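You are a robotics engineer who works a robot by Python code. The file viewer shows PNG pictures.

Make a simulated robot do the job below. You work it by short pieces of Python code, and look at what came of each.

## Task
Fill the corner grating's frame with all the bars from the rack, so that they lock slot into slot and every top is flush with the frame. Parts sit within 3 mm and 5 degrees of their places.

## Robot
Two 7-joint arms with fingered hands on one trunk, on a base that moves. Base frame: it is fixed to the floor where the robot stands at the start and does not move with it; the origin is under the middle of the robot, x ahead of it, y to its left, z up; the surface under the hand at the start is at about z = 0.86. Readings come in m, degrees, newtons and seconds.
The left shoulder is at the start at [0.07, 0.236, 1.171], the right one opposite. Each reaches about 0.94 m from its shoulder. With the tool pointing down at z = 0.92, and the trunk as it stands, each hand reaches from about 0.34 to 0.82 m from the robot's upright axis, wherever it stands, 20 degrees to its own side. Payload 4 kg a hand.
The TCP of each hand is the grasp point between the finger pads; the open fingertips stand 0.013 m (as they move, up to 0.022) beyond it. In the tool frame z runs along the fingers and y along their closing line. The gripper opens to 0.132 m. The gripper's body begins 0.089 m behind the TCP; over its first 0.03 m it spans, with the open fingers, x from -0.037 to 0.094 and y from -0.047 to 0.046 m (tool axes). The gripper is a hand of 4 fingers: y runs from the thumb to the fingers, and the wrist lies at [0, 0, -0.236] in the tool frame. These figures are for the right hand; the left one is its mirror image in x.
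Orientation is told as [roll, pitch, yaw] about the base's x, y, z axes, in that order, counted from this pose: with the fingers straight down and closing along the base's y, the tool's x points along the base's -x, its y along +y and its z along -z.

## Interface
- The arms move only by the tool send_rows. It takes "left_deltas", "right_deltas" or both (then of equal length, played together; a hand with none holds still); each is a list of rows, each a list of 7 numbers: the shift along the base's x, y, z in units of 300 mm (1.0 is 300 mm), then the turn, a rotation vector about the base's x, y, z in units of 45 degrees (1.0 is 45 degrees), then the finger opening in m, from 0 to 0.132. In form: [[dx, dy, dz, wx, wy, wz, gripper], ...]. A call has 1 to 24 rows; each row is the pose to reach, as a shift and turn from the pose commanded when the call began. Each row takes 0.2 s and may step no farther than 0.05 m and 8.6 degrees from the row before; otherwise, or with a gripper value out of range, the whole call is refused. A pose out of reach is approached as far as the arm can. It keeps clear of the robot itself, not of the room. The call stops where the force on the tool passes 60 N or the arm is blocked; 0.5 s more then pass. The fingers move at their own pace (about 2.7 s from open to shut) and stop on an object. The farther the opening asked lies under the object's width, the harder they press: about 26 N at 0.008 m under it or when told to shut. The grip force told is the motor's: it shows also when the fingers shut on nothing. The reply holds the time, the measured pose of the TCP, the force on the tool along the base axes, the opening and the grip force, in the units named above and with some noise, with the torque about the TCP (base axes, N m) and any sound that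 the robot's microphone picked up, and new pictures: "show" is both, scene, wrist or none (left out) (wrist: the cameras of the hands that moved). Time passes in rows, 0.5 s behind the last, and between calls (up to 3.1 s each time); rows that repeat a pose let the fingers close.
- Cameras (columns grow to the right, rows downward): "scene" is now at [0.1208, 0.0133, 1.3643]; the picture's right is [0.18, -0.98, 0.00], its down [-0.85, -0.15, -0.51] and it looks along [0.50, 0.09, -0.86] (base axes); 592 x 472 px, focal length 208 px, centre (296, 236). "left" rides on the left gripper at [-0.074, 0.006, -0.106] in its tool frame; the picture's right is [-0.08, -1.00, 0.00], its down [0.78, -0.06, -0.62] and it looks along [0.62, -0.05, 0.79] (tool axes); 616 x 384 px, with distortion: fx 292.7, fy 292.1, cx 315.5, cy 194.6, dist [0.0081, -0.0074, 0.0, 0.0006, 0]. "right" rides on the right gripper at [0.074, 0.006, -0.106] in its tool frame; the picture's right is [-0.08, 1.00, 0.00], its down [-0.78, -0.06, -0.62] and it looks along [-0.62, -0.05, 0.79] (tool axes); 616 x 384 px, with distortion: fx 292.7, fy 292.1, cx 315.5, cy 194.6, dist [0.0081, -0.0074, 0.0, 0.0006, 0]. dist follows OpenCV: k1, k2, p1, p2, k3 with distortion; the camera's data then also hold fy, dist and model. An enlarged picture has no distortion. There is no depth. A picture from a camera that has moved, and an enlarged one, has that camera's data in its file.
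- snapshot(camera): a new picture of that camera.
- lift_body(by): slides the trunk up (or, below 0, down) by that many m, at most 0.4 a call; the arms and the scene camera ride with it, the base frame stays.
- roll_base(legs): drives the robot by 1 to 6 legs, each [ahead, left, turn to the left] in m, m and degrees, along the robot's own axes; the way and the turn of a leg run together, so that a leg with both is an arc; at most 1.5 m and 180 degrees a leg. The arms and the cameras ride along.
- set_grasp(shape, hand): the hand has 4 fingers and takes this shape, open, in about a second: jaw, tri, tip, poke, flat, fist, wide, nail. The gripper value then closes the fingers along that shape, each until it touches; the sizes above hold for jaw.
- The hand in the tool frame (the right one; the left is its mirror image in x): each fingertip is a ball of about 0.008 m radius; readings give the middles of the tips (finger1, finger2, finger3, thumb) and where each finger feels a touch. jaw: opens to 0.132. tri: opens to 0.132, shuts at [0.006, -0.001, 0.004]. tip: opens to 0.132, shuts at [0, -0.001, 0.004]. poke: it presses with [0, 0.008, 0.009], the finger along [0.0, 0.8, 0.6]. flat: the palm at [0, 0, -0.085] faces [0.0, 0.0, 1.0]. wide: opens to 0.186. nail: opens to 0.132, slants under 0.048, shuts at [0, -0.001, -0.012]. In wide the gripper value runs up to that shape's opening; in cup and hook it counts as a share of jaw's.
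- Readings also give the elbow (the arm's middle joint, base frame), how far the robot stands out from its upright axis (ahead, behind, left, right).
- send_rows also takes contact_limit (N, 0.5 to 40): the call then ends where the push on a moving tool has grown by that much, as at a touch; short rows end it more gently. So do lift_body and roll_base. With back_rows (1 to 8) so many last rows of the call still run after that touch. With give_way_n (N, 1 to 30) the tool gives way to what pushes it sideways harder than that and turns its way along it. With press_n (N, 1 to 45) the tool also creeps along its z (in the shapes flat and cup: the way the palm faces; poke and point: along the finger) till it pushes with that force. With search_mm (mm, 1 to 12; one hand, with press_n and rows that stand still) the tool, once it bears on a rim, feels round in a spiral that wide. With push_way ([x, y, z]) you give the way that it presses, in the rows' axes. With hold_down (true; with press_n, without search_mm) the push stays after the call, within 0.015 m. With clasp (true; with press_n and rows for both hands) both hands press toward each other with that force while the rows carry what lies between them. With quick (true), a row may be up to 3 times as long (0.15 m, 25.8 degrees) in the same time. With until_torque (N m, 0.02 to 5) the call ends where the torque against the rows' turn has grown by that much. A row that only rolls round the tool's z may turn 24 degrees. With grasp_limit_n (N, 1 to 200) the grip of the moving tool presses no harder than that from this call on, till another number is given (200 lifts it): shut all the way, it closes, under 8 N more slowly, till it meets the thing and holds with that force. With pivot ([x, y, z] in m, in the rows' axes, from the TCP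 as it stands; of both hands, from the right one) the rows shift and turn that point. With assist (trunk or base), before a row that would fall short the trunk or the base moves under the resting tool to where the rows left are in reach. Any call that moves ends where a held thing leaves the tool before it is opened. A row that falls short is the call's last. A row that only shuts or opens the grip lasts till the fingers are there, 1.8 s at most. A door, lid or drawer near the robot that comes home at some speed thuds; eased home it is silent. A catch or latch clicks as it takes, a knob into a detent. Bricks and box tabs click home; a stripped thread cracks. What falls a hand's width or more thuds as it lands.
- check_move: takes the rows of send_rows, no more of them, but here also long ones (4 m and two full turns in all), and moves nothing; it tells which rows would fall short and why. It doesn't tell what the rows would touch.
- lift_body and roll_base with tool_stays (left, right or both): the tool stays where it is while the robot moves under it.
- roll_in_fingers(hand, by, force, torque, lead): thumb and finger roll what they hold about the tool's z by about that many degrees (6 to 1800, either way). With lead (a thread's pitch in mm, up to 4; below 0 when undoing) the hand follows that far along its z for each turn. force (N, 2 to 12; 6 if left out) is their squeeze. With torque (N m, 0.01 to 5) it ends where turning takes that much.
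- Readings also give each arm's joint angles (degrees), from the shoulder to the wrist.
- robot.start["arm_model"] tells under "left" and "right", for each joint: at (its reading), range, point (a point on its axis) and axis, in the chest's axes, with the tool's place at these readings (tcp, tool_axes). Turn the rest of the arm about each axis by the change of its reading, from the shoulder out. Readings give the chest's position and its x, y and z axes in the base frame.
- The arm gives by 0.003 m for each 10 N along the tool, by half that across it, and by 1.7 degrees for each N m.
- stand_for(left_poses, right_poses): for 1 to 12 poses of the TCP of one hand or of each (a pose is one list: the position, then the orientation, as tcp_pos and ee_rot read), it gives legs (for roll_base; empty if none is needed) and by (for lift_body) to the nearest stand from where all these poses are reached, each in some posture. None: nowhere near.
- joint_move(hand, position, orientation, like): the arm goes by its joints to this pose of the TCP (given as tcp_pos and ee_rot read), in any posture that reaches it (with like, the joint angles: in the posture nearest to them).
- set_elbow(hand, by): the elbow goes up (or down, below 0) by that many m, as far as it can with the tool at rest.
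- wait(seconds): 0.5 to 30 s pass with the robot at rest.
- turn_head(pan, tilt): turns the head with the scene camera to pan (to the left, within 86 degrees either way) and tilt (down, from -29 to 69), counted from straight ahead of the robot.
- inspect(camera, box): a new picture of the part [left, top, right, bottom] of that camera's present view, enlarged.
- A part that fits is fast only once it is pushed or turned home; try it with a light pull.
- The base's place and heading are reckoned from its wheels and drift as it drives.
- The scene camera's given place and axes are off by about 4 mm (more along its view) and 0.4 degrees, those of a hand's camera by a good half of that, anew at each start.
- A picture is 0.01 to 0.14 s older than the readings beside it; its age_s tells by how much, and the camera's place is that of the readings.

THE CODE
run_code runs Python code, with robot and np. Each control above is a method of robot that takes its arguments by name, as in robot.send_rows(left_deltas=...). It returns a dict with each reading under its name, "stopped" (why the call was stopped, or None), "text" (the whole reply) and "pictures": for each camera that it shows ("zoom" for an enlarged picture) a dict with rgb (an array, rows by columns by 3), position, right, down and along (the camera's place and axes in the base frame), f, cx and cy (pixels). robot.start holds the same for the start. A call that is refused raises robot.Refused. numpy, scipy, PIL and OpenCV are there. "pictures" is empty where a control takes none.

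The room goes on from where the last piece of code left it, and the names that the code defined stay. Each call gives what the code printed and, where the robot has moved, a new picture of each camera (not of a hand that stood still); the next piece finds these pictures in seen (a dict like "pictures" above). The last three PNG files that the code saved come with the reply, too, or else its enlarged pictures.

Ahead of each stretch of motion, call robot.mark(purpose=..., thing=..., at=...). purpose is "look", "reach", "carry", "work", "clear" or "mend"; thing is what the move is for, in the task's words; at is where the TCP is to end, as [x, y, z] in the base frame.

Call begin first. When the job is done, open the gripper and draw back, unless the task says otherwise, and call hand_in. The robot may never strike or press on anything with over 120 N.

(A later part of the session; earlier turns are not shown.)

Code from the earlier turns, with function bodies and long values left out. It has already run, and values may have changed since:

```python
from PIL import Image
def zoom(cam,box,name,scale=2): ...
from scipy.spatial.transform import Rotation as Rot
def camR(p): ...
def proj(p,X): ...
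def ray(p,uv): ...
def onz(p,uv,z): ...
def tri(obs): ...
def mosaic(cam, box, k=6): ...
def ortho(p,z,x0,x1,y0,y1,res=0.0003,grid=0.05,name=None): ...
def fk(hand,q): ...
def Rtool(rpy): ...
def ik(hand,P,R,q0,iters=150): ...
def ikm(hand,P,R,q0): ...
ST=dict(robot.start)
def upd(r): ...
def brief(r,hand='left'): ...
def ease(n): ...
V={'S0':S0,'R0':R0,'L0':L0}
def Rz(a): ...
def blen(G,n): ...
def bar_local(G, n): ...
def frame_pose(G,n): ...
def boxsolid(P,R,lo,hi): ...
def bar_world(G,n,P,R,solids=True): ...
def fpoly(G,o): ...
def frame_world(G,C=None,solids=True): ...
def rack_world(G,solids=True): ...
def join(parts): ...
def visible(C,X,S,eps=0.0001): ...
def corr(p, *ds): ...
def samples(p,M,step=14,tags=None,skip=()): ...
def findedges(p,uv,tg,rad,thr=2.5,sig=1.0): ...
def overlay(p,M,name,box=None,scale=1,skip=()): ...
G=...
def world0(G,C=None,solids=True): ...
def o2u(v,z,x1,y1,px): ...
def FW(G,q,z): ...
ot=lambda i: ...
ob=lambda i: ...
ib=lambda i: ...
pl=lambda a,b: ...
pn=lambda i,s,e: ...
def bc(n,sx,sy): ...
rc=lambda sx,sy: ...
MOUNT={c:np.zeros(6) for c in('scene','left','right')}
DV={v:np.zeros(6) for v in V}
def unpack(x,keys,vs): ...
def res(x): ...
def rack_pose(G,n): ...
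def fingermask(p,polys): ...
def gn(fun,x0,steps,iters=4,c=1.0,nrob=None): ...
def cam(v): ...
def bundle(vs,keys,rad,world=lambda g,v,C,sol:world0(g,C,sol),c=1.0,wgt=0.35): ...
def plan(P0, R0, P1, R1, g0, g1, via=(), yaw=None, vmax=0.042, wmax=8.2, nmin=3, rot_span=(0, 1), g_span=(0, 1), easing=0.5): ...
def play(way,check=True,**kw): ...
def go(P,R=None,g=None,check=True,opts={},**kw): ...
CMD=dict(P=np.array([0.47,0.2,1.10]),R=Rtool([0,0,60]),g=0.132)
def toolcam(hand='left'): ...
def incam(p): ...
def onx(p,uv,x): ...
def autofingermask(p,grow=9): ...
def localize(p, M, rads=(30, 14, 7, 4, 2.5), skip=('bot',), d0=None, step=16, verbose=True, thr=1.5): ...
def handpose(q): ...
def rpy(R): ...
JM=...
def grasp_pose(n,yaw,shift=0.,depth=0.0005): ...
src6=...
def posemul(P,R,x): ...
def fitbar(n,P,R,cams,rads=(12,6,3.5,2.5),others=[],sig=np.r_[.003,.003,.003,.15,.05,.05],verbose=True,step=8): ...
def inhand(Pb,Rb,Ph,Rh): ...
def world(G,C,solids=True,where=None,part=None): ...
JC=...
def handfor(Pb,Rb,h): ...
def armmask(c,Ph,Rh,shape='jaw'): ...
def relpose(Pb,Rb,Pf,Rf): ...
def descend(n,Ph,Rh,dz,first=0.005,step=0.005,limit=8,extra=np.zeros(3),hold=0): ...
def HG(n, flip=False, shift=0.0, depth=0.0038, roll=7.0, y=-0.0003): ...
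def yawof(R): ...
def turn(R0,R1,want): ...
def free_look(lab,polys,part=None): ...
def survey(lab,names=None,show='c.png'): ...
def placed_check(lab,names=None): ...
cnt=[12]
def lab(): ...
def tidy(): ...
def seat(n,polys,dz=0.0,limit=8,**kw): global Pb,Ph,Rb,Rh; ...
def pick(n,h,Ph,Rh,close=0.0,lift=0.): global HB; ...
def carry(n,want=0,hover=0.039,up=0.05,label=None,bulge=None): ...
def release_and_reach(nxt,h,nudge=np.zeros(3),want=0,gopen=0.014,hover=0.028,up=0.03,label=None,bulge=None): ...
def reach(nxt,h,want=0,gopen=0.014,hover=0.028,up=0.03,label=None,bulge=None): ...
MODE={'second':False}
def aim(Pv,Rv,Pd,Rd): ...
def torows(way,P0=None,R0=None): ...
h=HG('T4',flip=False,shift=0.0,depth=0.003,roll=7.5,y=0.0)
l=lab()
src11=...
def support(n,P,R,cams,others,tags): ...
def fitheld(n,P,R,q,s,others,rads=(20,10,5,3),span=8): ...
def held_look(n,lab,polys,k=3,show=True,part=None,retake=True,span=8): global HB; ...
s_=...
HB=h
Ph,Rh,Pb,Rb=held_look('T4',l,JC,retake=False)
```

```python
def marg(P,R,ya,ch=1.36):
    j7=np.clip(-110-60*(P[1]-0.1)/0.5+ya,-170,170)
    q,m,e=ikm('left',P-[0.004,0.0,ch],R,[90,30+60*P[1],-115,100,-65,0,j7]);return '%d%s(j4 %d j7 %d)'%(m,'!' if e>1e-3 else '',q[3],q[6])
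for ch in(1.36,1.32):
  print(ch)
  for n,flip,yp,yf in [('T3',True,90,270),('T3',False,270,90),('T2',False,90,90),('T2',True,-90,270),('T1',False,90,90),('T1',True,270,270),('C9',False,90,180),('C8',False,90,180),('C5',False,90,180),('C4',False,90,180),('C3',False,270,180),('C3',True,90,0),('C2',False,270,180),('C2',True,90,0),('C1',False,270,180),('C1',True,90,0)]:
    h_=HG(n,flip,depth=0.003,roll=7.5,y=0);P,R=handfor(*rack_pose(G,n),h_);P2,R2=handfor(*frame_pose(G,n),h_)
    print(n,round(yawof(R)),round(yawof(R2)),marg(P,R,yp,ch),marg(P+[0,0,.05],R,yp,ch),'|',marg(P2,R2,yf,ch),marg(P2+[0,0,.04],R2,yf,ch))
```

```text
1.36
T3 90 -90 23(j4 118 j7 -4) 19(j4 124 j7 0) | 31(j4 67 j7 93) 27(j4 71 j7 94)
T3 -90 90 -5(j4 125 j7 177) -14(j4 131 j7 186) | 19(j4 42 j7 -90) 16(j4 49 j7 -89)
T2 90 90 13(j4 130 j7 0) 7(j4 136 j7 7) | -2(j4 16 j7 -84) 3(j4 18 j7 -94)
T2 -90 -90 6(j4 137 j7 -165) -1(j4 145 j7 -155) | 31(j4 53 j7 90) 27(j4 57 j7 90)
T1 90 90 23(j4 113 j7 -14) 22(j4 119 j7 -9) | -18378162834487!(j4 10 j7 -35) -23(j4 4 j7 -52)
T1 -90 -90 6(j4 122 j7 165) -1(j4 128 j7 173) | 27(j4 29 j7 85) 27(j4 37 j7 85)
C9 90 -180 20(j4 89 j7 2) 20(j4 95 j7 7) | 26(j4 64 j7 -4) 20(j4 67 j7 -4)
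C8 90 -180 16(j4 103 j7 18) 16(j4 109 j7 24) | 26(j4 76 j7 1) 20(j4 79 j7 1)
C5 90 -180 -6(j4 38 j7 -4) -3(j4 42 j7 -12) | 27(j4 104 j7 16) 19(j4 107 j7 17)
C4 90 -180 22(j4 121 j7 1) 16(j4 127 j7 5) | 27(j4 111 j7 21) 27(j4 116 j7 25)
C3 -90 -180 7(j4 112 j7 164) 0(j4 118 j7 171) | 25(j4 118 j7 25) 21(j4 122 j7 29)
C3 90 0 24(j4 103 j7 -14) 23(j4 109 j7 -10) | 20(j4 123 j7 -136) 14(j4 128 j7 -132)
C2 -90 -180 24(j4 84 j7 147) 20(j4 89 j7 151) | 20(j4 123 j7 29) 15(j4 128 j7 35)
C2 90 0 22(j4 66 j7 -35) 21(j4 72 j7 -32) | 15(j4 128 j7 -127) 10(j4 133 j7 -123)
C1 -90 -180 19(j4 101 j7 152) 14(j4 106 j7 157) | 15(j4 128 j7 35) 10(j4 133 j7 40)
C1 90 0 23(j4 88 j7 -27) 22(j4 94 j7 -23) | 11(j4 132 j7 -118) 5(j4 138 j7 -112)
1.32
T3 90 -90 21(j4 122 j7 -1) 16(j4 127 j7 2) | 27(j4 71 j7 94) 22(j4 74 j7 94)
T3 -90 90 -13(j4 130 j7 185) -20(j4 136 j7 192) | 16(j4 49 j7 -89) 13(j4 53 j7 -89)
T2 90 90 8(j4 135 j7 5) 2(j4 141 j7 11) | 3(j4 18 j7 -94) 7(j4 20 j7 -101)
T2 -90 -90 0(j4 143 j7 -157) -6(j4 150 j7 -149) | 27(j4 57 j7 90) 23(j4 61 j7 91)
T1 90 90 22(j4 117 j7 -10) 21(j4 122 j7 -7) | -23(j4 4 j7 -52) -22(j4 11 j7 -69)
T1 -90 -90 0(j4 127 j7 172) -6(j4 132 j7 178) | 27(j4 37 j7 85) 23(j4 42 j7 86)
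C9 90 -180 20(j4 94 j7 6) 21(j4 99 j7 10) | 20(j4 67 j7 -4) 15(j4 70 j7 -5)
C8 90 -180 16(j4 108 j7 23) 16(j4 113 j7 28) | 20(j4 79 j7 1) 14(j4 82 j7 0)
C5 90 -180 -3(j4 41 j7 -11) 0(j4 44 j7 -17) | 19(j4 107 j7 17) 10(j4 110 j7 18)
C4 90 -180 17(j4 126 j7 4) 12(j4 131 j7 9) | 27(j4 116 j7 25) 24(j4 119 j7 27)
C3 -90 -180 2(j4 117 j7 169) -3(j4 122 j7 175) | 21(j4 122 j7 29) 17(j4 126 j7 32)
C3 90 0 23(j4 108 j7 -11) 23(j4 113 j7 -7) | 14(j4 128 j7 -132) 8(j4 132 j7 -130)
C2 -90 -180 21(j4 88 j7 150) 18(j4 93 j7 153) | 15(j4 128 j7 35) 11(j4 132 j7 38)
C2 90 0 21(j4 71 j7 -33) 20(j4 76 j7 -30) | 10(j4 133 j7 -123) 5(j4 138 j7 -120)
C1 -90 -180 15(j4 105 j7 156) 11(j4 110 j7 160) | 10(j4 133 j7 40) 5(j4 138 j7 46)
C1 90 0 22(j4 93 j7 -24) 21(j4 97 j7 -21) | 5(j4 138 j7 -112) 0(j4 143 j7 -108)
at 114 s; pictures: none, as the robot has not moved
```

```python
for n in['T2','T1']:
  for roll in(7.5,5,2.5,0):
    h_=HG(n,False,depth=0.003,roll=roll,y=0);P,R=handfor(*frame_pose(G,n),h_)
    way=[(CMD['P']+[0,0,.04],CMD['R'],0.0),(P+[0,0,.04],R,0.),(P+[0,0,.02],R,0.),(P,R,0.)]
    print(n,roll,robot.check_move(left_deltas=torows(way))['text'].split('\n')[0][:230],marg(P,R,90))
h_=HG('C5',False,depth=0.003,roll=7.5,y=0);P,R=handfor(*rack_pose(G,'C5'),h_)
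way=[(CMD['P']+[0,0,.04],CMD['R'],0.0),(P+[0,0,.04],R,0.),(P+[0,0,.02],R,0.),(P,R,0.)]
print(robot.check_move(left_deltas=torows(way))['text'].split('\n')[0][:230])
Image.new('RGB',(8,8)).save('a.png')
```

```text
T2 7.5 every row is in reach -2(j4 16 j7 -84)
T2 5 every row is in reach 10(j4 16 j7 -94)
T2 2.5 every row is in reach 21(j4 27 j7 -95)
T2 0 every row is in reach 24(j4 37 j7 -92)
T1 7.5 left hand would fall short: row 2, 3, 4 (row 2: joint 3 at its end (1 is at the shoulder); short by 0.037 m and 0.0 degrees; the last pose is in reach with the trunk moved by -0.05 m; with assist the robot looks for a place from w -18378162834487!(j4 10 j7 -35)
T1 5 left hand would fall short: row 2, 3, 4 (row 2: joint 3 at its end (1 is at the shoulder); short by 0.026 m and 1.0 degrees; another posture of the arm reaches the last pose; with assist the robot looks for a place from which the  -23(j4 9 j7 -38)
T1 2.5 left hand would fall short: row 2, 3, 4 (row 2: joint 3 at its end (1 is at the shoulder); short by 0.011 m and 0.0 degrees; another posture of the arm reaches the last pose; with assist the robot looks for a place from which the  -12(j4 8 j7 -62)
T1 0 every row is in reach -3(j4 11 j7 -75)
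left hand would fall short: row 2, 3, 4 (row 2: joint 2 at its end (1 is at the shoulder); short by 0.011 m and 0.0 degrees; the last pose is in reach with the trunk moved by -0.1 m; with assist the robot looks for a place from wh
at 114 s; pictures: scene, a.png
```

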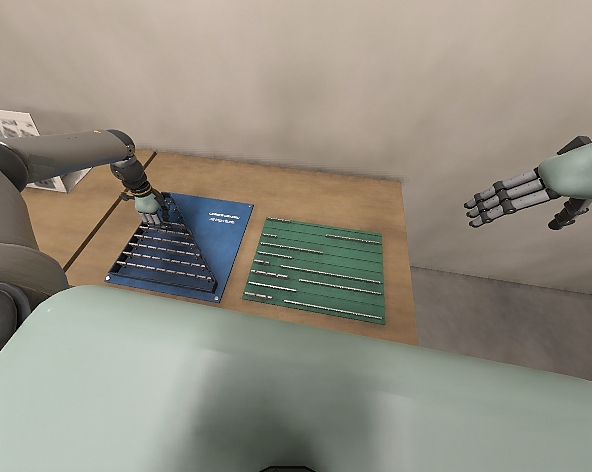

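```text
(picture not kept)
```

```python
h=HG('T2',flip=False,shift=0.0,depth=0.003,roll=6.0,y=0.0)
r=release_and_reach('T2',h,label='two-slot tall bar on the rack')
Ph,Rh=free_look(lab(),JM)
r=pick('T2',h,Ph,Rh);r=carry('T2',label='two-slot tall bar, to its pins in the frame',up=0.045)
l=lab();Ph,Rh,Pb,Rb=held_look('T2',l,JC);placed_check(l)
```

```text
t 115.8 stop None | [0.4719, 0.5839, 0.8847] [8.5, -0.4, 89.9] F [0.4, 0.5, 0.6] T [0.04, -0.03, 0.0] w 0.0134 0.1 q [88.2, 59.2, -123.9, 61.6, -66.1, 15.6, -85.2] chest [0.0041, 0.0005, 1.3554]
t 119.7 stop None | [0.2689, 0.1537, 0.9132] [6.1, -0.1, 90.4] F [0.4, -0.4, 0.9] T [-0.01, 0.0, 0.0] w 0.0139 0.1 q [84.3, 35.7, -116.3, 136.2, -71.0, -18.4, 7.8] chest [0.0046, -0.0009, 1.3554]
loc n 1100 med 0.33 d [-0.86 -0.98 -0.02  0.79 -0.06  1.09]
 hand-cmd [-0.3 -1.1  1.9] [0.11 0.11 0.17]
t 121.9 stop None | [0.2697, 0.158, 0.8833] [6.1, -0.1, 90.4] F [0.6, -0.5, -0.5] T [-0.02, -0.02, -0.01] w 0.0014 25.7 q [80.4, 35.9, -118.1, 132.3, -68.6, -22.2, 3.3] chest [0.0045, -0.0009, 1.3554]
 touch [[-0.0225, 0.0025, 0.0043], [0.0, 0.0018, 0.0032], [0.0239, 0.0019, 0.0043], [-0.0004, -0.0027, 0.0042]]
 rows 17
t 126.1 stop None | [0.5463, 0.6205, 0.9224] [6.1, 0.2, 90.3] F [-0.6, 0.1, -0.3] T [-0.01, -0.01, 0.0] w 0.0019 26.0 q [83.7, 40.3, -135.3, 24.1, -67.1, 40.6, -97.1] chest [0.0034, 0.0007, 1.3578]
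 touch [[-0.023, 0.0036, 0.004], [-0.0002, 0.0019, 0.0037], [0.0231, 0.0024, 0.0038], [0.0002, -0.0033, 0.0037]]
loc n 903 med 0.45 d [ 0.14 -0.58  0.49 -1.26 -0.18  2.4 ]
loc n 857 med 0.15 d [-0.11  0.02 -0.13 -0.15  0.14  0.13]
 roll scan best 1.9 (48), other -3.4 (22)
bar T2 n [202, 19] med 0.34 inl 0.85 sd [0.17 0.07 0.33 0.18 0.32 0.08]
 bar-target [-1.34  1.31 37.57] [ 1.7  -0.34  0.46] | in hand [ 1.12  0.82 -3.28] roll 7.7 | hand-cmd [ 1.8  2.5 -1.8] [-0.07  0.01  0.13]
  placed T9 [-0.18 -0.23 -0.04] [-0.19 -0.03 -0.02]
  placed T8 [-0.56  0.33 -0.03] [-0.19 -0.01 -0.01]
  placed T7 [ 0.43  0.31 -0.01] [-0.33 -0.02 -0.03]
  placed T6 [ 0.26 -0.19  0.01] [-0.29 -0.02 -0.02]
  placed T5 [-0.47  0.29 -0.01] [-0.16 -0.02 -0.  ]
  placed T4 [-0.34  0.22 -0.05] [ 0.15 -0.01 -0.04]
at 126 s; pictures: scene, left, a.png, b.png
```

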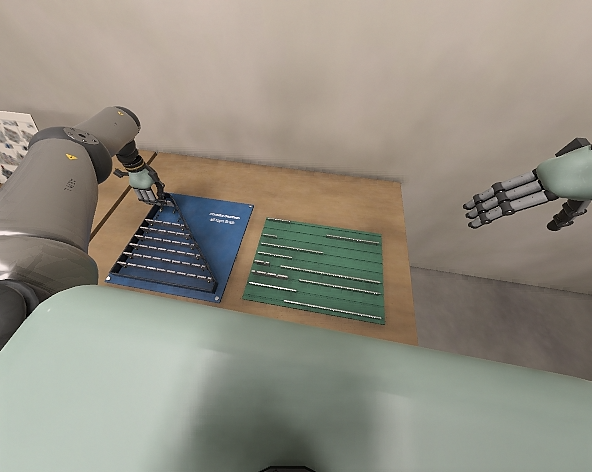

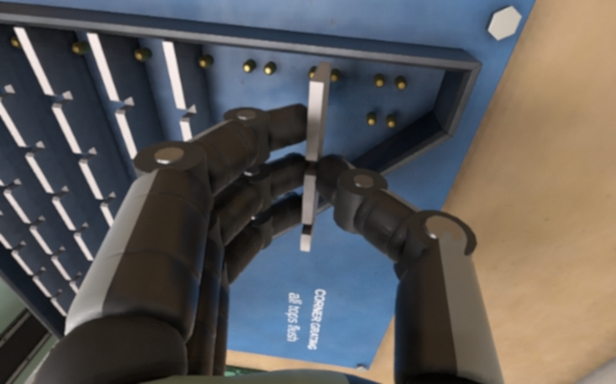

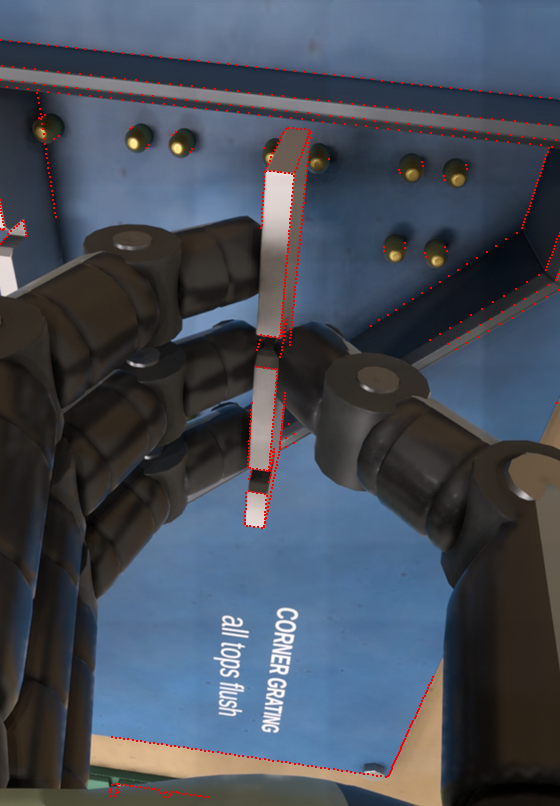

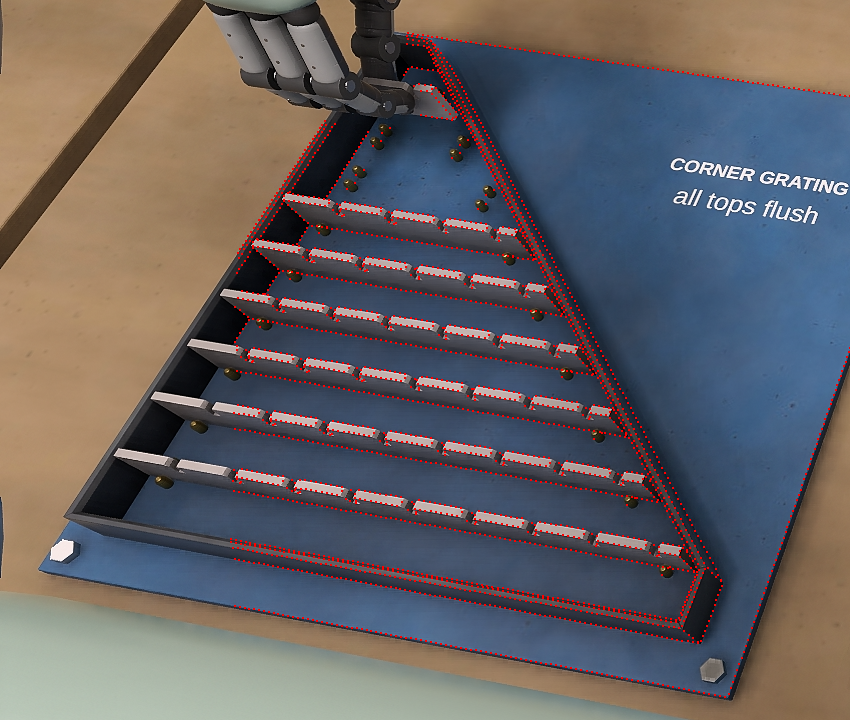

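```python
def descend(n,Ph,Rh,dz,step=0.005,limit=8,extra=np.zeros(3),roll=0.,check=False):
    Pf,Rf=frame_pose(G,n);hgt=G['ht'] if n[0]=='T' else G['hc']
    Rt=Rf@Rot.from_euler('x',roll,degrees=True).as_matrix();Pt=Pf+(Rt[:,2]-Rf[:,2])*(hgt-0.003)
    Pd,Rd=handfor(Pt+[0,0,dz]+extra,Rt,HB);P1,R1=aim(Ph,Rh,Pd,Rd);z0=CMD['P'][2];tot=z0-P1[2]
    nrow=max(1,int(np.ceil(tot/step)));zs=z0-tot*np.arange(1,nrow+1)/nrow
    return play([(np.r_[P1[:2],z],R1,CMD['g']) for z in zs],check=check,contact_limit=limit)
r=seat('T2',JC,dz=0.014,roll=1.5,check=True)
```

```text
t 127.8 stop None | [0.544, 0.6192, 0.899] [6.3, -0.5, 89.9] F [-0.3, 0.2, -1.0] T [0.02, -0.01, 0.02] w 0.0019 25.8 q [80.6, 39.0, -136.0, 22.6, -63.8, 41.5, -95.2] chest [0.0058, 0.0011, 1.358]
loc n 856 med 0.52 d [ 0.15 -1.28 -1.01 -1.39 -0.24  1.47]
loc n 790 med 0.15 d [-0.01 -0.03 -0.09 -0.14  0.2   0.19]
 roll scan best -4.7 (36), other -0.1 (36)
bar T2 n [193, 19] med 0.35 inl 0.81 sd [0.4  0.05 0.71 0.18 0.71 0.08]
 bar-target [-0.   -0.06 13.78] [-3.31 -0.18 -0.23] | in hand [ 1.25  0.75 -2.99] roll 2.9 | hand-cmd [ 1.7  1.9 -0.8] [0.12 0.05 0.09]
at 128 s; pictures: scene, left, a.png
```

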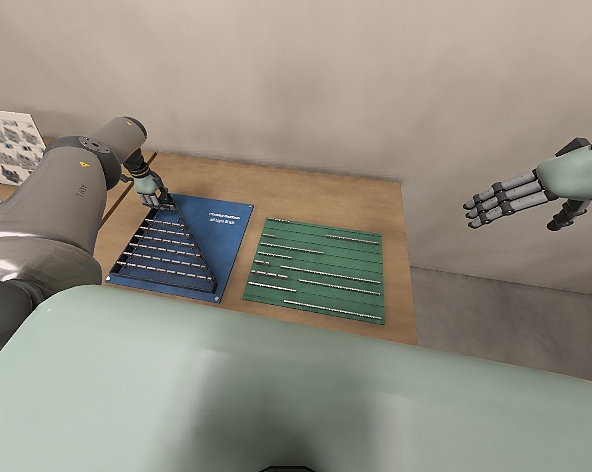

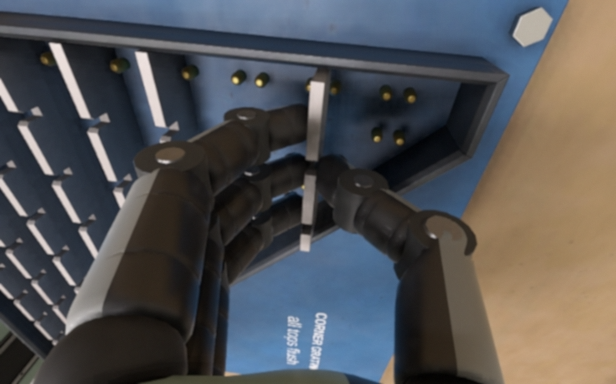

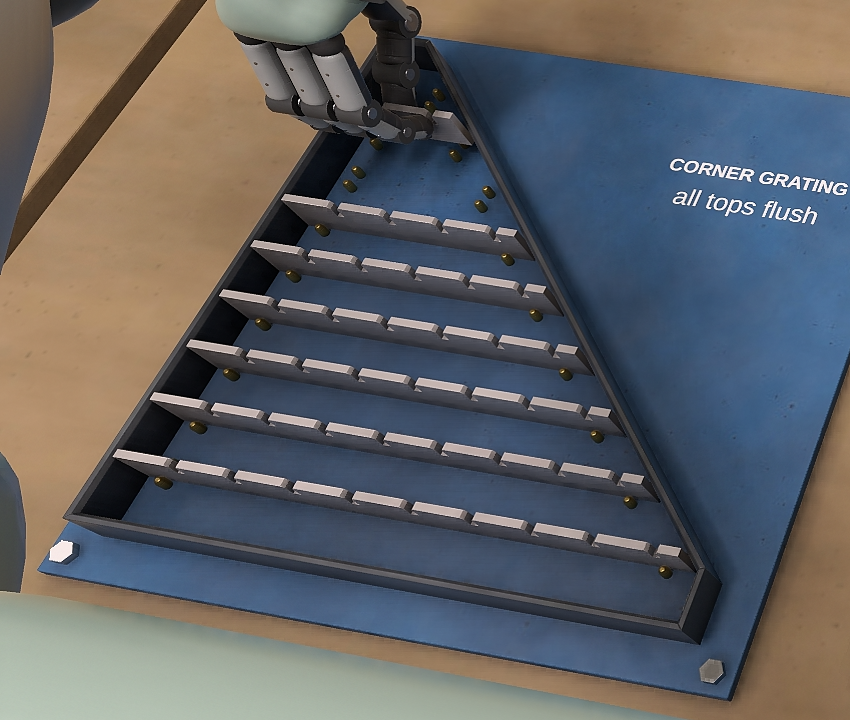

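```python
def support(n,P,R,cams,others,tags):
    from scipy.spatial import cKDTree
    M=bar_world(G,n,P,R);M=(*M[:3],M[3]+others);sc=0
    for c in cams:
        try: idx,ts,uv,tg=samples(c,M,step=6,tags=tags);top=samples(c,M,step=2,tags=('top',))[2]
        except Exception: continue
        if len(uv)==0 or len(top)==0:continue
        far=cKDTree(top).query(uv)[0]>3.5
        e,nr,ok=findedges(c,uv,tg,2.0,thr=1.2);d=np.linalg.norm(e-uv,axis=1);sc+=np.sum(far*(np.where(ok,np.exp(-0.5*(d/0.7)**2),0)-0.3))
    return sc
l='L%d'%cnt[0];HB=(HB[0],HB[1]@Rot.from_euler('x',4.7,degrees=True).as_matrix())
Ph,Rh,Pb,Rb=held_look('T2',l,JC,retake=False)
```

```text
loc n 856 med 0.52 d [ 0.15 -1.28 -1.01 -1.39 -0.24  1.47]
loc n 790 med 0.15 d [-0.01 -0.03 -0.09 -0.14  0.2   0.19]
 roll scan best -0.1 (38), other -4.4 (-0)
bar T2 n [184, 17] med 0.27 inl 0.85 sd [0.38 0.08 0.61 0.19 0.56 0.09]
 bar-target [ 0.08 -0.06 13.76] [ 1.46 -0.06 -0.28] | in hand [ 1.32  0.76 -2.97] roll 7.7 | hand-cmd [ 1.7  1.9 -0.8] [0.12 0.05 0.09]
at 128 s; pictures: a.png, b.png
```

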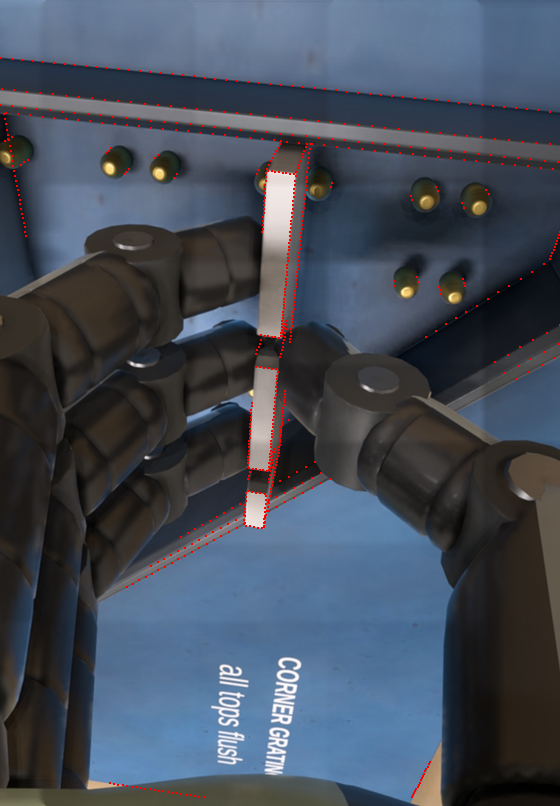

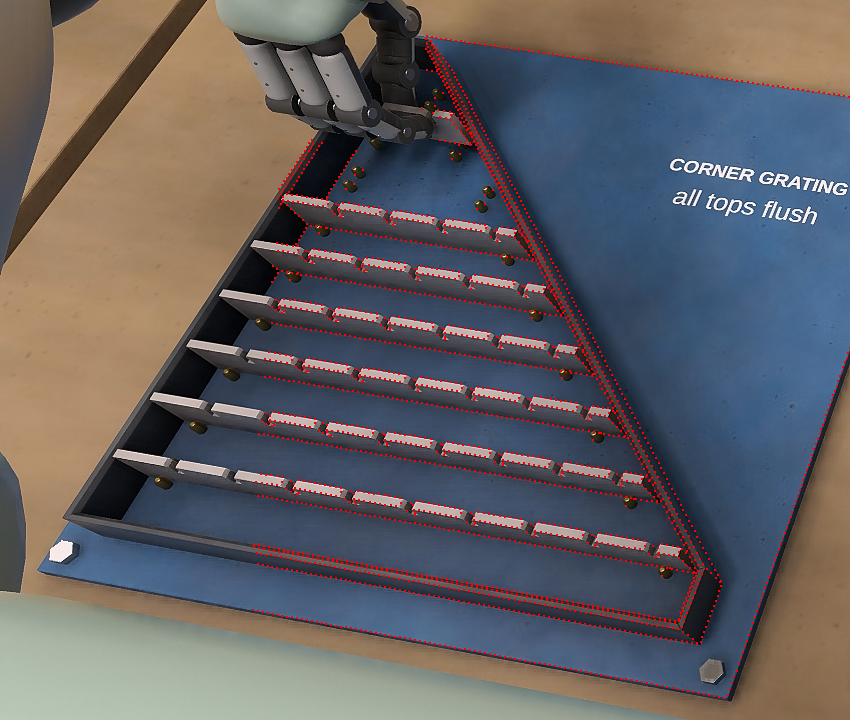

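```python
MODE['second']=True;r=seat('T2',JC,dz=0.0,roll=1.5,check=True);MODE['second']=False
```

```text
t 129.7 stop None | [0.5445, 0.6179, 0.8857] [6.2, -0.5, 89.9] F [1.0, 1.7, -0.9] T [0.02, -0.03, -0.04] w 0.0014 25.6 q [79.1, 38.8, -135.1, 22.4, -62.5, 40.9, -94.3] chest [0.0052, 0.0016, 1.3585]
loc n 818 med 0.51 d [ 0.02 -1.28  1.32 -1.5   1.85  1.12]
loc n 766 med 0.14 d [-0.   -0.03 -0.12 -0.13  0.16  0.21]
 roll scan best 0.3 (30), other 4.5 (6)
bar T2 n [181, 15] med 0.29 inl 0.86 sd [0.42 0.08 0.67 0.19 0.6  0.1 ]
 bar-target [ 2.14 -1.1   1.35] [ 1.99  0.56 -0.44] | in hand [ 1.19  0.65 -3.05] roll 8.1 | hand-cmd [ 0.9 -0.4  0.5] [ 0.08 -0.06 -0.18]
at 130 s; pictures: scene, left, a.png
```

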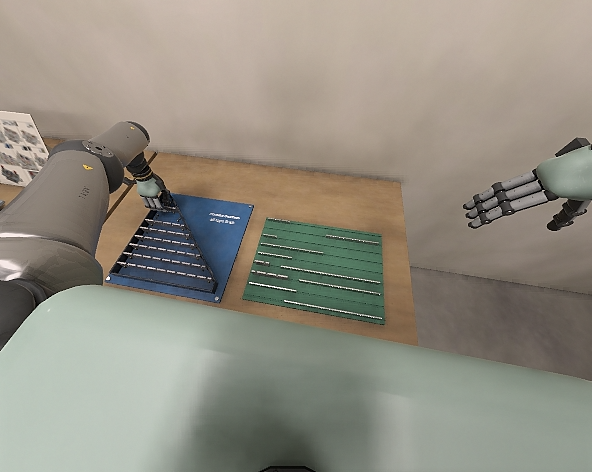

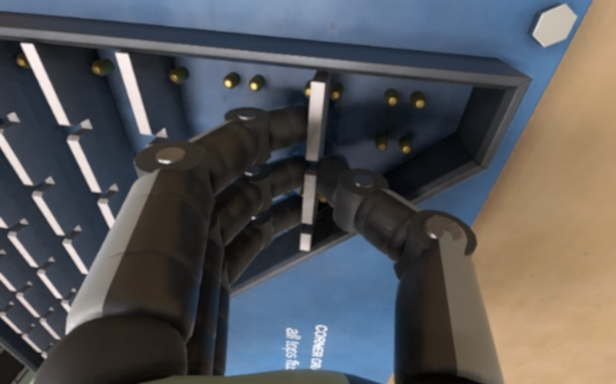

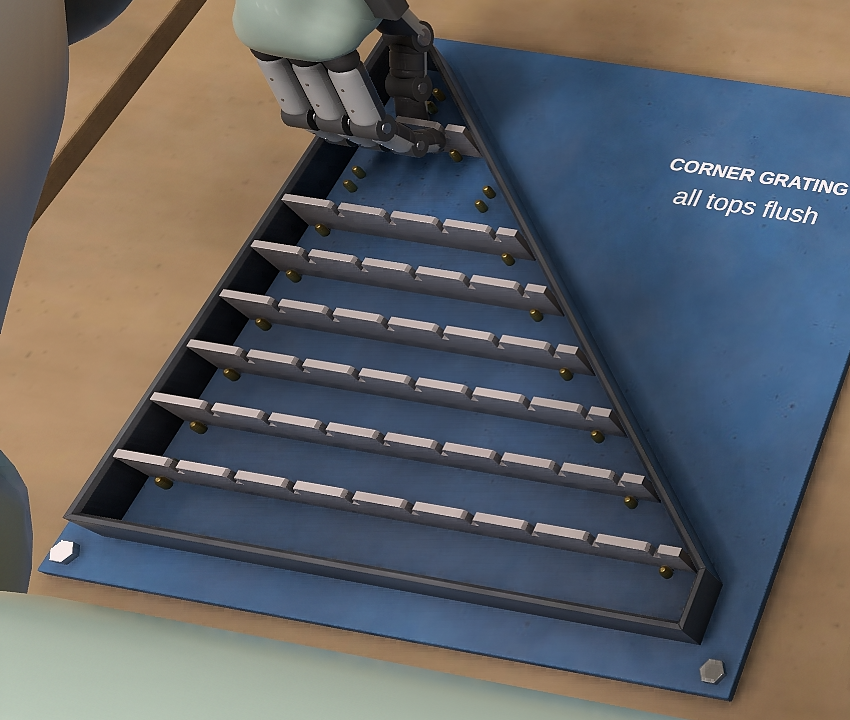

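```python
r=play([(CMD['P']+[0.0003,0.0022,-0.0009],CMD['R'],0.0)],check=False,contact_limit=6)
l=lab();Ph,Rh,Pb,Rb=held_look('T2',l,JC,span=3)
```

```text
t 130.2 stop None | [0.5442, 0.6192, 0.8846] [6.3, -0.4, 89.9] F [2.4, -0.1, -0.7] T [0.03, -0.02, 0.05] w 0.0016 26.5 q [78.6, 38.4, -136.6, 21.6, -61.5, 42.7, -93.6] chest [0.0047, 0.0012, 1.3583]
loc n 819 med 0.47 d [ 0.84 -1.68  0.4  -0.66  0.48  1.41]
loc n 774 med 0.15 d [-0.02 -0.03 -0.09 -0.17  0.14  0.19]
 roll scan best 0.3 (27), other -1.3 (-1)
bar T2 n [181, 16] med 0.26 inl 0.87 sd [0.43 0.09 0.67 0.19 0.6  0.1 ]
 bar-target [ 1.2  -1.35 -0.04] [ 2.12 -0.24  0.02] | in hand [ 1.3   0.45 -2.96] roll 8.3 | hand-cmd [ 0.1 -1.6  0.1] [-0.08 -0.03 -0.17]
at 130 s; pictures: scene, a.png, b.png
```

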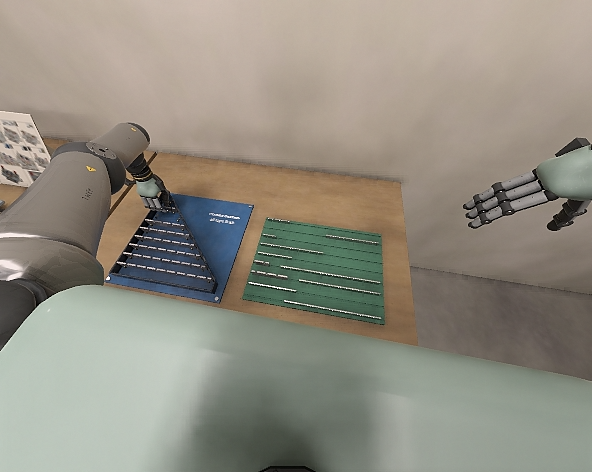

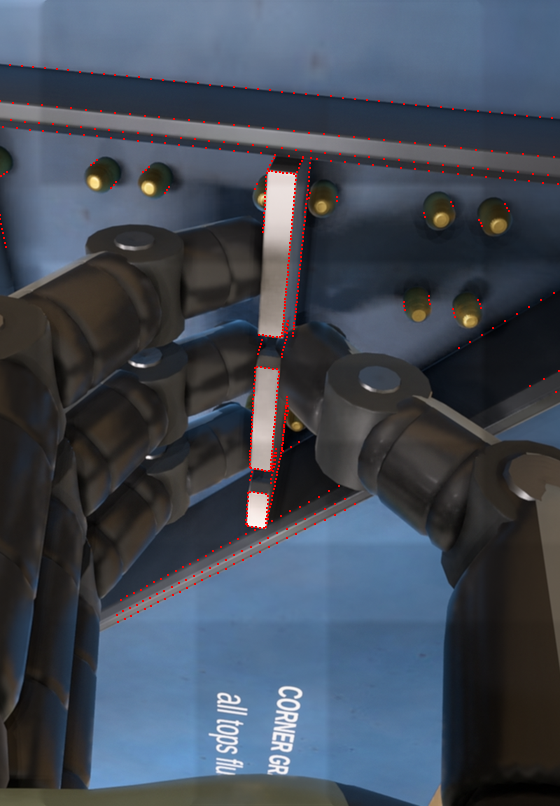

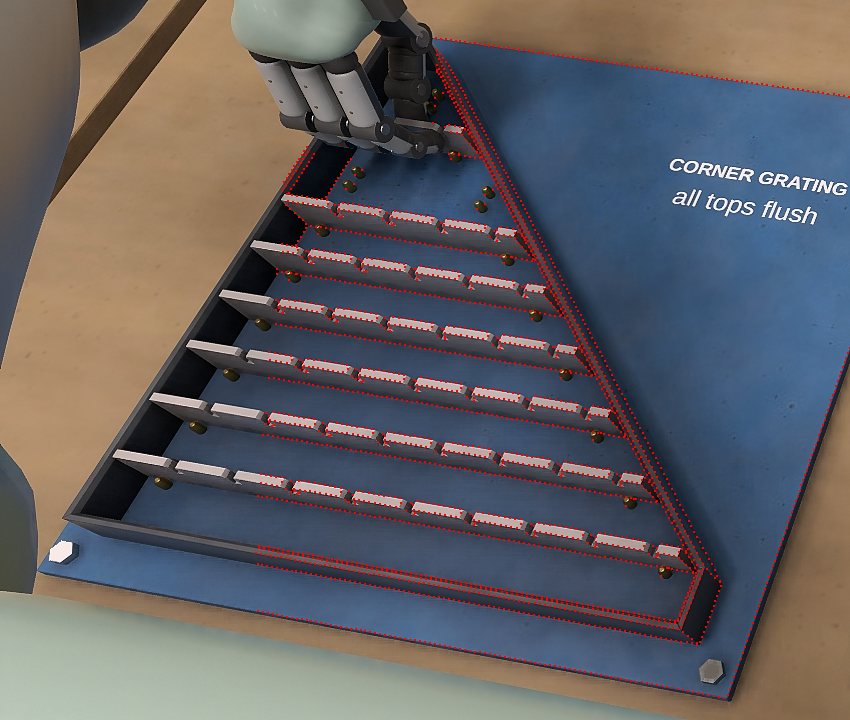

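```python
h=HG('T3',flip=True,shift=0.001,depth=0.003,roll=7.5,y=0.0)
nd=np.array([0.0008,0.0015,0]);Pb=Pb+[0.001,0.0012,0]
r=release_and_reach('T3',h,nudge=nd,label='three-slot tall bar on the rack')
Ph,Rh=free_look(lab(),JM)
r=pick('T3',h,Ph,Rh);r=carry('T3',want=180,label='three-slot tall bar, turned round, to its pins in the frame')
l=lab();Ph,Rh,Pb,Rb=held_look('T3',l,JC);placed_check(l)
```

```text
t 131.5 stop None | [0.5437, 0.622, 0.8845] [6.3, -0.5, 89.9] F [-1.0, 1.0, -0.4] T [0.02, 0.0, 0.02] w 0.0147 0.0 q [78.2, 37.8, -138.8, 20.5, -60.2, 44.8, -92.6] chest [0.0044, 0.0013, 1.3583]
t 135.6 stop None | [0.3453, 0.1402, 0.9115] [7.5, -0.1, 90.3] F [0.0, 0.6, -0.3] T [0.0, -0.01, 0.02] w 0.0148 0.0 q [85.5, 33.9, -112.6, 122.0, -70.8, -8.8, -3.5] chest [0.0038, -0.0009, 1.3565]
loc n 1138 med 0.26 d [ 0.36  1.15  0.28 -0.91 -1.1  -0.12]
 hand-cmd [-0.4  1.6 -1. ] [0.19 0.12 0.18]
t 138.3 stop None | [0.3441, 0.1376, 0.8824] [7.6, 0.3, 89.9] F [-1.1, 0.2, 0.0] T [0.04, 0.02, -0.03] w 0.0016 26.1 q [82.3, 32.9, -113.9, 118.6, -68.4, -11.4, -6.7] chest [0.0038, -0.0007, 1.3565]
 touch [[-0.0235, 0.0018, 0.0041], [-0.0003, 0.0023, 0.0041], [0.0235, 0.0005, 0.0051], [0.0004, -0.0031, 0.0026]]
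t 139.7 stop None | [0.3444, 0.1386, 0.932] [7.6, 0.3, 90.0] F [0.5, 0.6, -2.2] T [-0.05, -0.01, 0.02] w 0.0016 26.1 q [90.0, 33.8, -113.3, 124.9, -70.4, -5.6, -1.2] chest [0.0036, -0.0021, 1.3547]
 rows 24
t 145.5 stop None | [0.5069, 0.6001, 0.9221] [7.7, 0.0, -89.8] F [0.1, 1.5, -1.5] T [0.03, -0.03, 0.02] w 0.0015 26.0 q [82.5, 72.9, -103.9, 72.5, -61.3, 3.9, 91.3] chest [0.0041, 0.0015, 1.3576]
 touch [[-0.0227, 0.0009, 0.0043], [0.0001, 0.0017, 0.0048], [0.023, 0.0007, 0.0053], [0.0005, -0.0038, 0.0039]]
loc n 540 med 0.22 d [-0.42  0.78 -0.11 -0.22 -0.09  2.03]
loc n 999 med 0.15 d [-0.12 -0.06 -0.01 -0.17  0.23 -0.01]
 roll scan best -0.1 (106), other 4.2 (1)
bar T3 n [296, 37] med 0.21 inl 0.93 sd [0.09 0.05 0.24 0.13 0.21 0.05]
 bar-target [ 0.36 -1.74 38.53] [ 0.05 -0.08  0.45] | in hand [-0.59  0.03 -3.8 ] roll 7.7 | hand-cmd [-1.3  1.2 -1.2] [-0.11 -0.21 -0.11]
  placed T9 [-0.14 -0.26 -0.04] [-0.04 -0.03 -0.02]
  placed T8 [-0.49  0.33 -0.  ] [-0.34 -0.02 -0.01]
  placed T7 [0.46 0.3  0.01] [-0.37 -0.03 -0.02]
  placed T6 [ 0.28 -0.19  0.02] [-0.41 -0.03 -0.04]
  placed T5 [-0.45  0.3   0.  ] [-0.42 -0.03 -0.02]
  placed T4 [-0.35  0.23 -0.01] [-0.14 -0.02 -0.08]
  placed T2 [-0.31 -0.16  0.02] [0.12 0.01 0.03]
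at 146 s; pictures: scene, left, a.png, b.png
```

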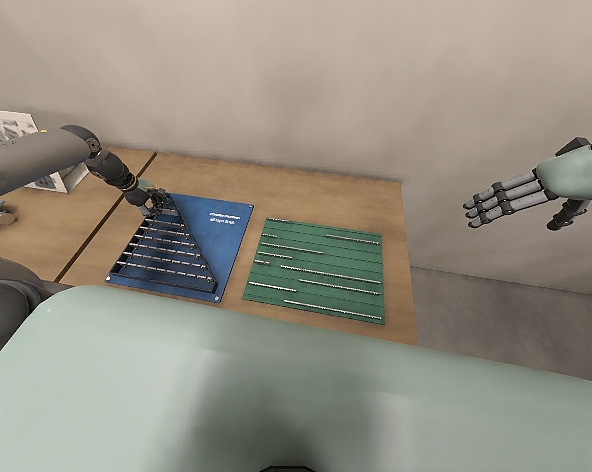

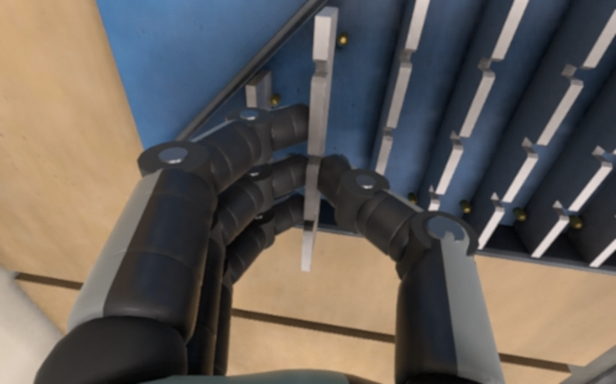

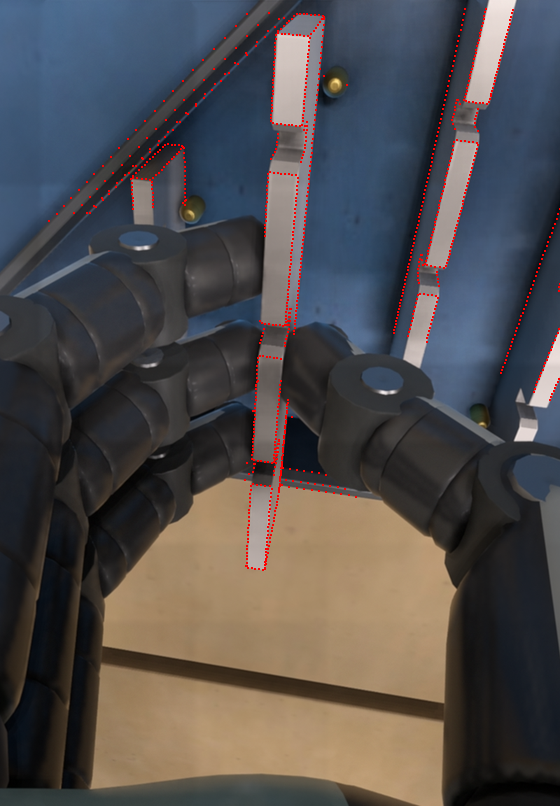

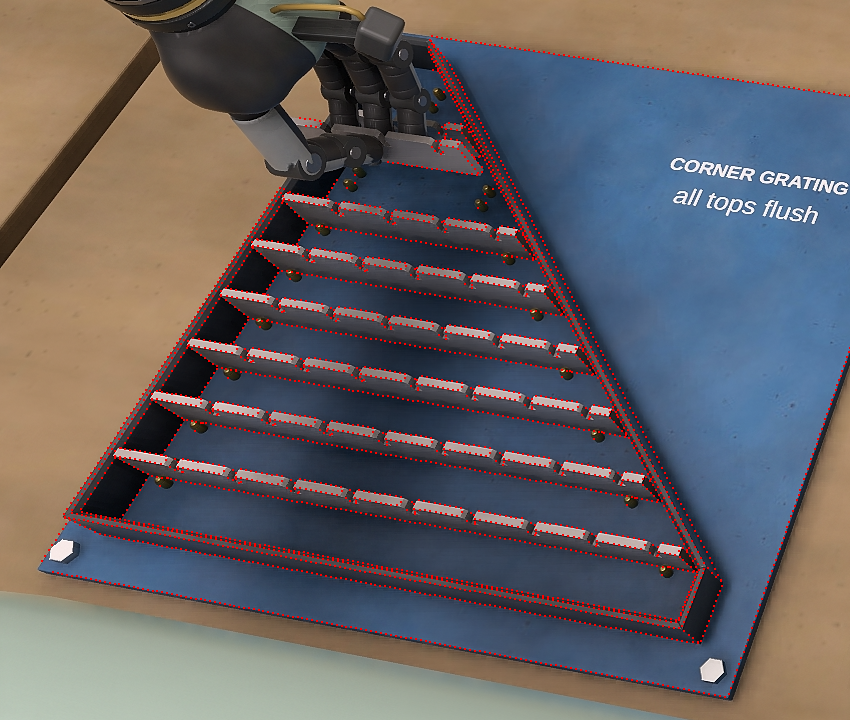

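```python
r=seat('T3',JC,dz=-0.0003)
```

```text
t 147.5 stop None | [0.5095, 0.6004, 0.8842] [7.6, -0.1, -90.3] F [0.2, 1.0, 0.5] T [-0.03, 0.0, 0.01] w 0.0015 25.9 q [77.3, 70.0, -104.3, 68.5, -56.0, 5.3, 90.7] chest [0.0042, 0.0015, 1.3576]
loc n 560 med 0.30 d [-1.19 -0.18  0.86  1.39 -0.23  0.67]
loc n 945 med 0.15 d [-0.05 -0.   -0.02 -0.04  0.21 -0.06]
 roll scan best -0.1 (76), other 3.9 (1)
bar T3 n [292, 32] med 0.26 inl 0.91 sd [0.1  0.05 0.26 0.15 0.25 0.05]
 bar-target [ 0.68 -0.09  0.22] [-0.09 -0.06 -0.09] | in hand [-0.6   0.06 -3.94] roll 7.7 | hand-cmd [-0.4  0.2 -0.4] [-0.26 -0.17 -0.14]
at 147 s; pictures: scene, left, a.png
```

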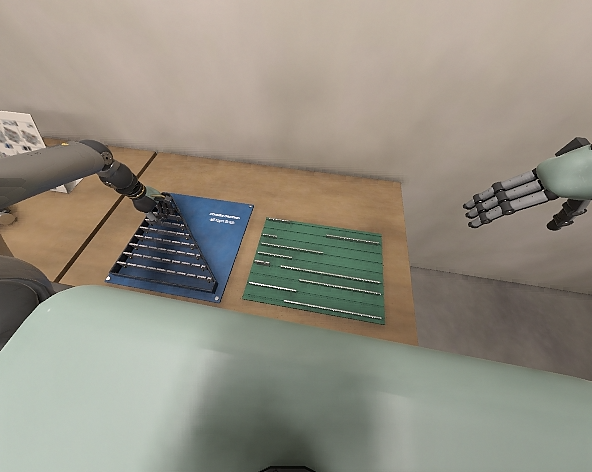

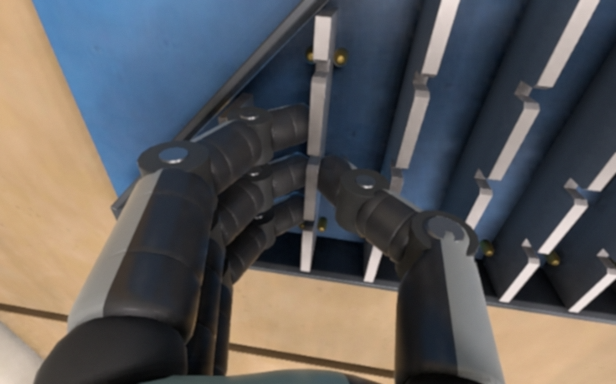

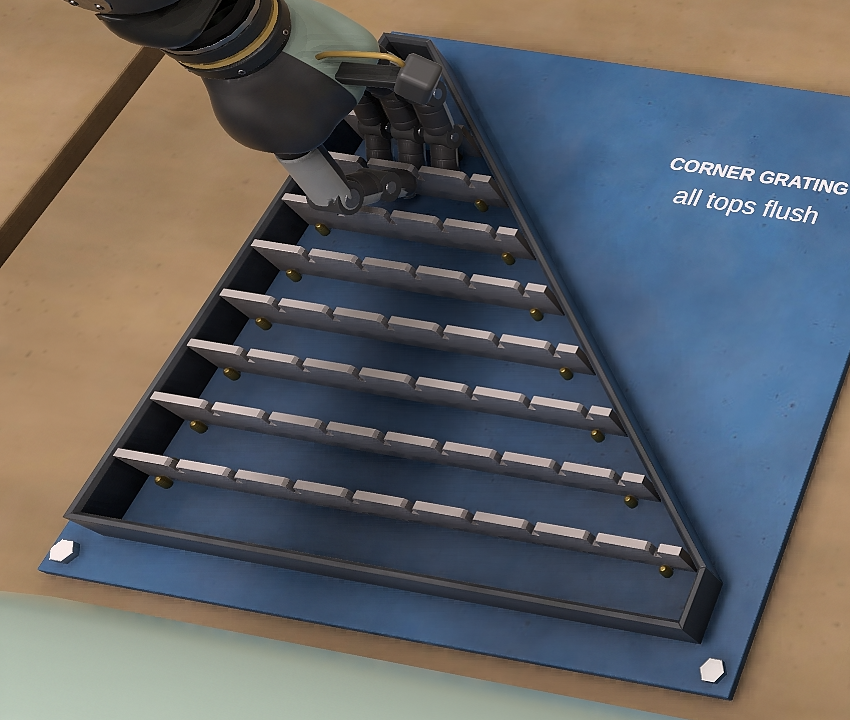

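```python
Pb=Pb+[0,0.0006,0]
r=release_and_reach(None,None,nudge=np.array([0,0.0007,0]),up=0.04)
h=HG('T1',flip=True,shift=-0.002,depth=0.002,roll=7.0,y=0.0)
robot.mark(purpose='reach',thing='shortest tall bar on the rack',at=[*map(float,handfor(*rack_pose(G,'T1'),h)[0])])
r=upd(robot.set_grasp(shape='tip',hand='left'));brief(r);print(r['left_fingertips']);CMD['g']=0.132
r=reach('T1',h,gopen=0.013,up=0,hover=0.03,label='shortest tall bar on the rack');print(r['left_fingertips'])
p=mosaic('left',[0,0,616,384],k=2);Image.fromarray(p['rgb']).save('a.png')
s=mosaic('scene',[215,200,315,280]);Image.fromarray(s['rgb']).resize((900,720),Image.LANCZOS).save('b.png')
```

```text
t 149.8 stop None | [0.5107, 0.6015, 0.9233] [7.7, -0.1, -90.3] F [-0.1, -0.3, 0.4] T [0.0, 0.0, 0.02] w 0.0136 0.0 q [83.0, 72.2, -104.8, 71.3, -61.0, 4.7, 90.6] chest [0.003, 0.0002, 1.36]
t 150.7 stop None | [0.5107, 0.6016, 0.9233] [7.7, -0.1, -90.3] F [0.0, 0.5, -0.7] T [-0.03, -0.02, 0.02] w 0.1322 0.1 q [83.0, 72.2, -104.8, 71.3, -61.0, 4.7, 90.6] chest [0.0028, 0.0002, 1.36]
[[-0.023, 0.0927, -0.0038], [0.0006, 0.073, 0.0057], [0.0229, 0.0991, -0.0098], [0.0002, -0.0715, 0.0068]]
t 154.6 stop None | [0.3844, 0.1779, 0.9152] [7.2, 0.1, -89.8] F [-1.0, 0.0, 0.9] T [-0.02, 0.01, 0.01] w 0.0124 0.0 q [80.1, 42.8, -107.8, 126.8, -73.2, -27.7, 172.2] chest [0.004, -0.0009, 1.363]
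[[-0.023, 0.1013, -0.0113], [-0.0001, 0.0141, 0.0048], [0.0225, 0.0999, -0.0102], [-0.0002, -0.016, 0.0043]]
at 155 s; pictures: scene, left, a.png, b.png
```

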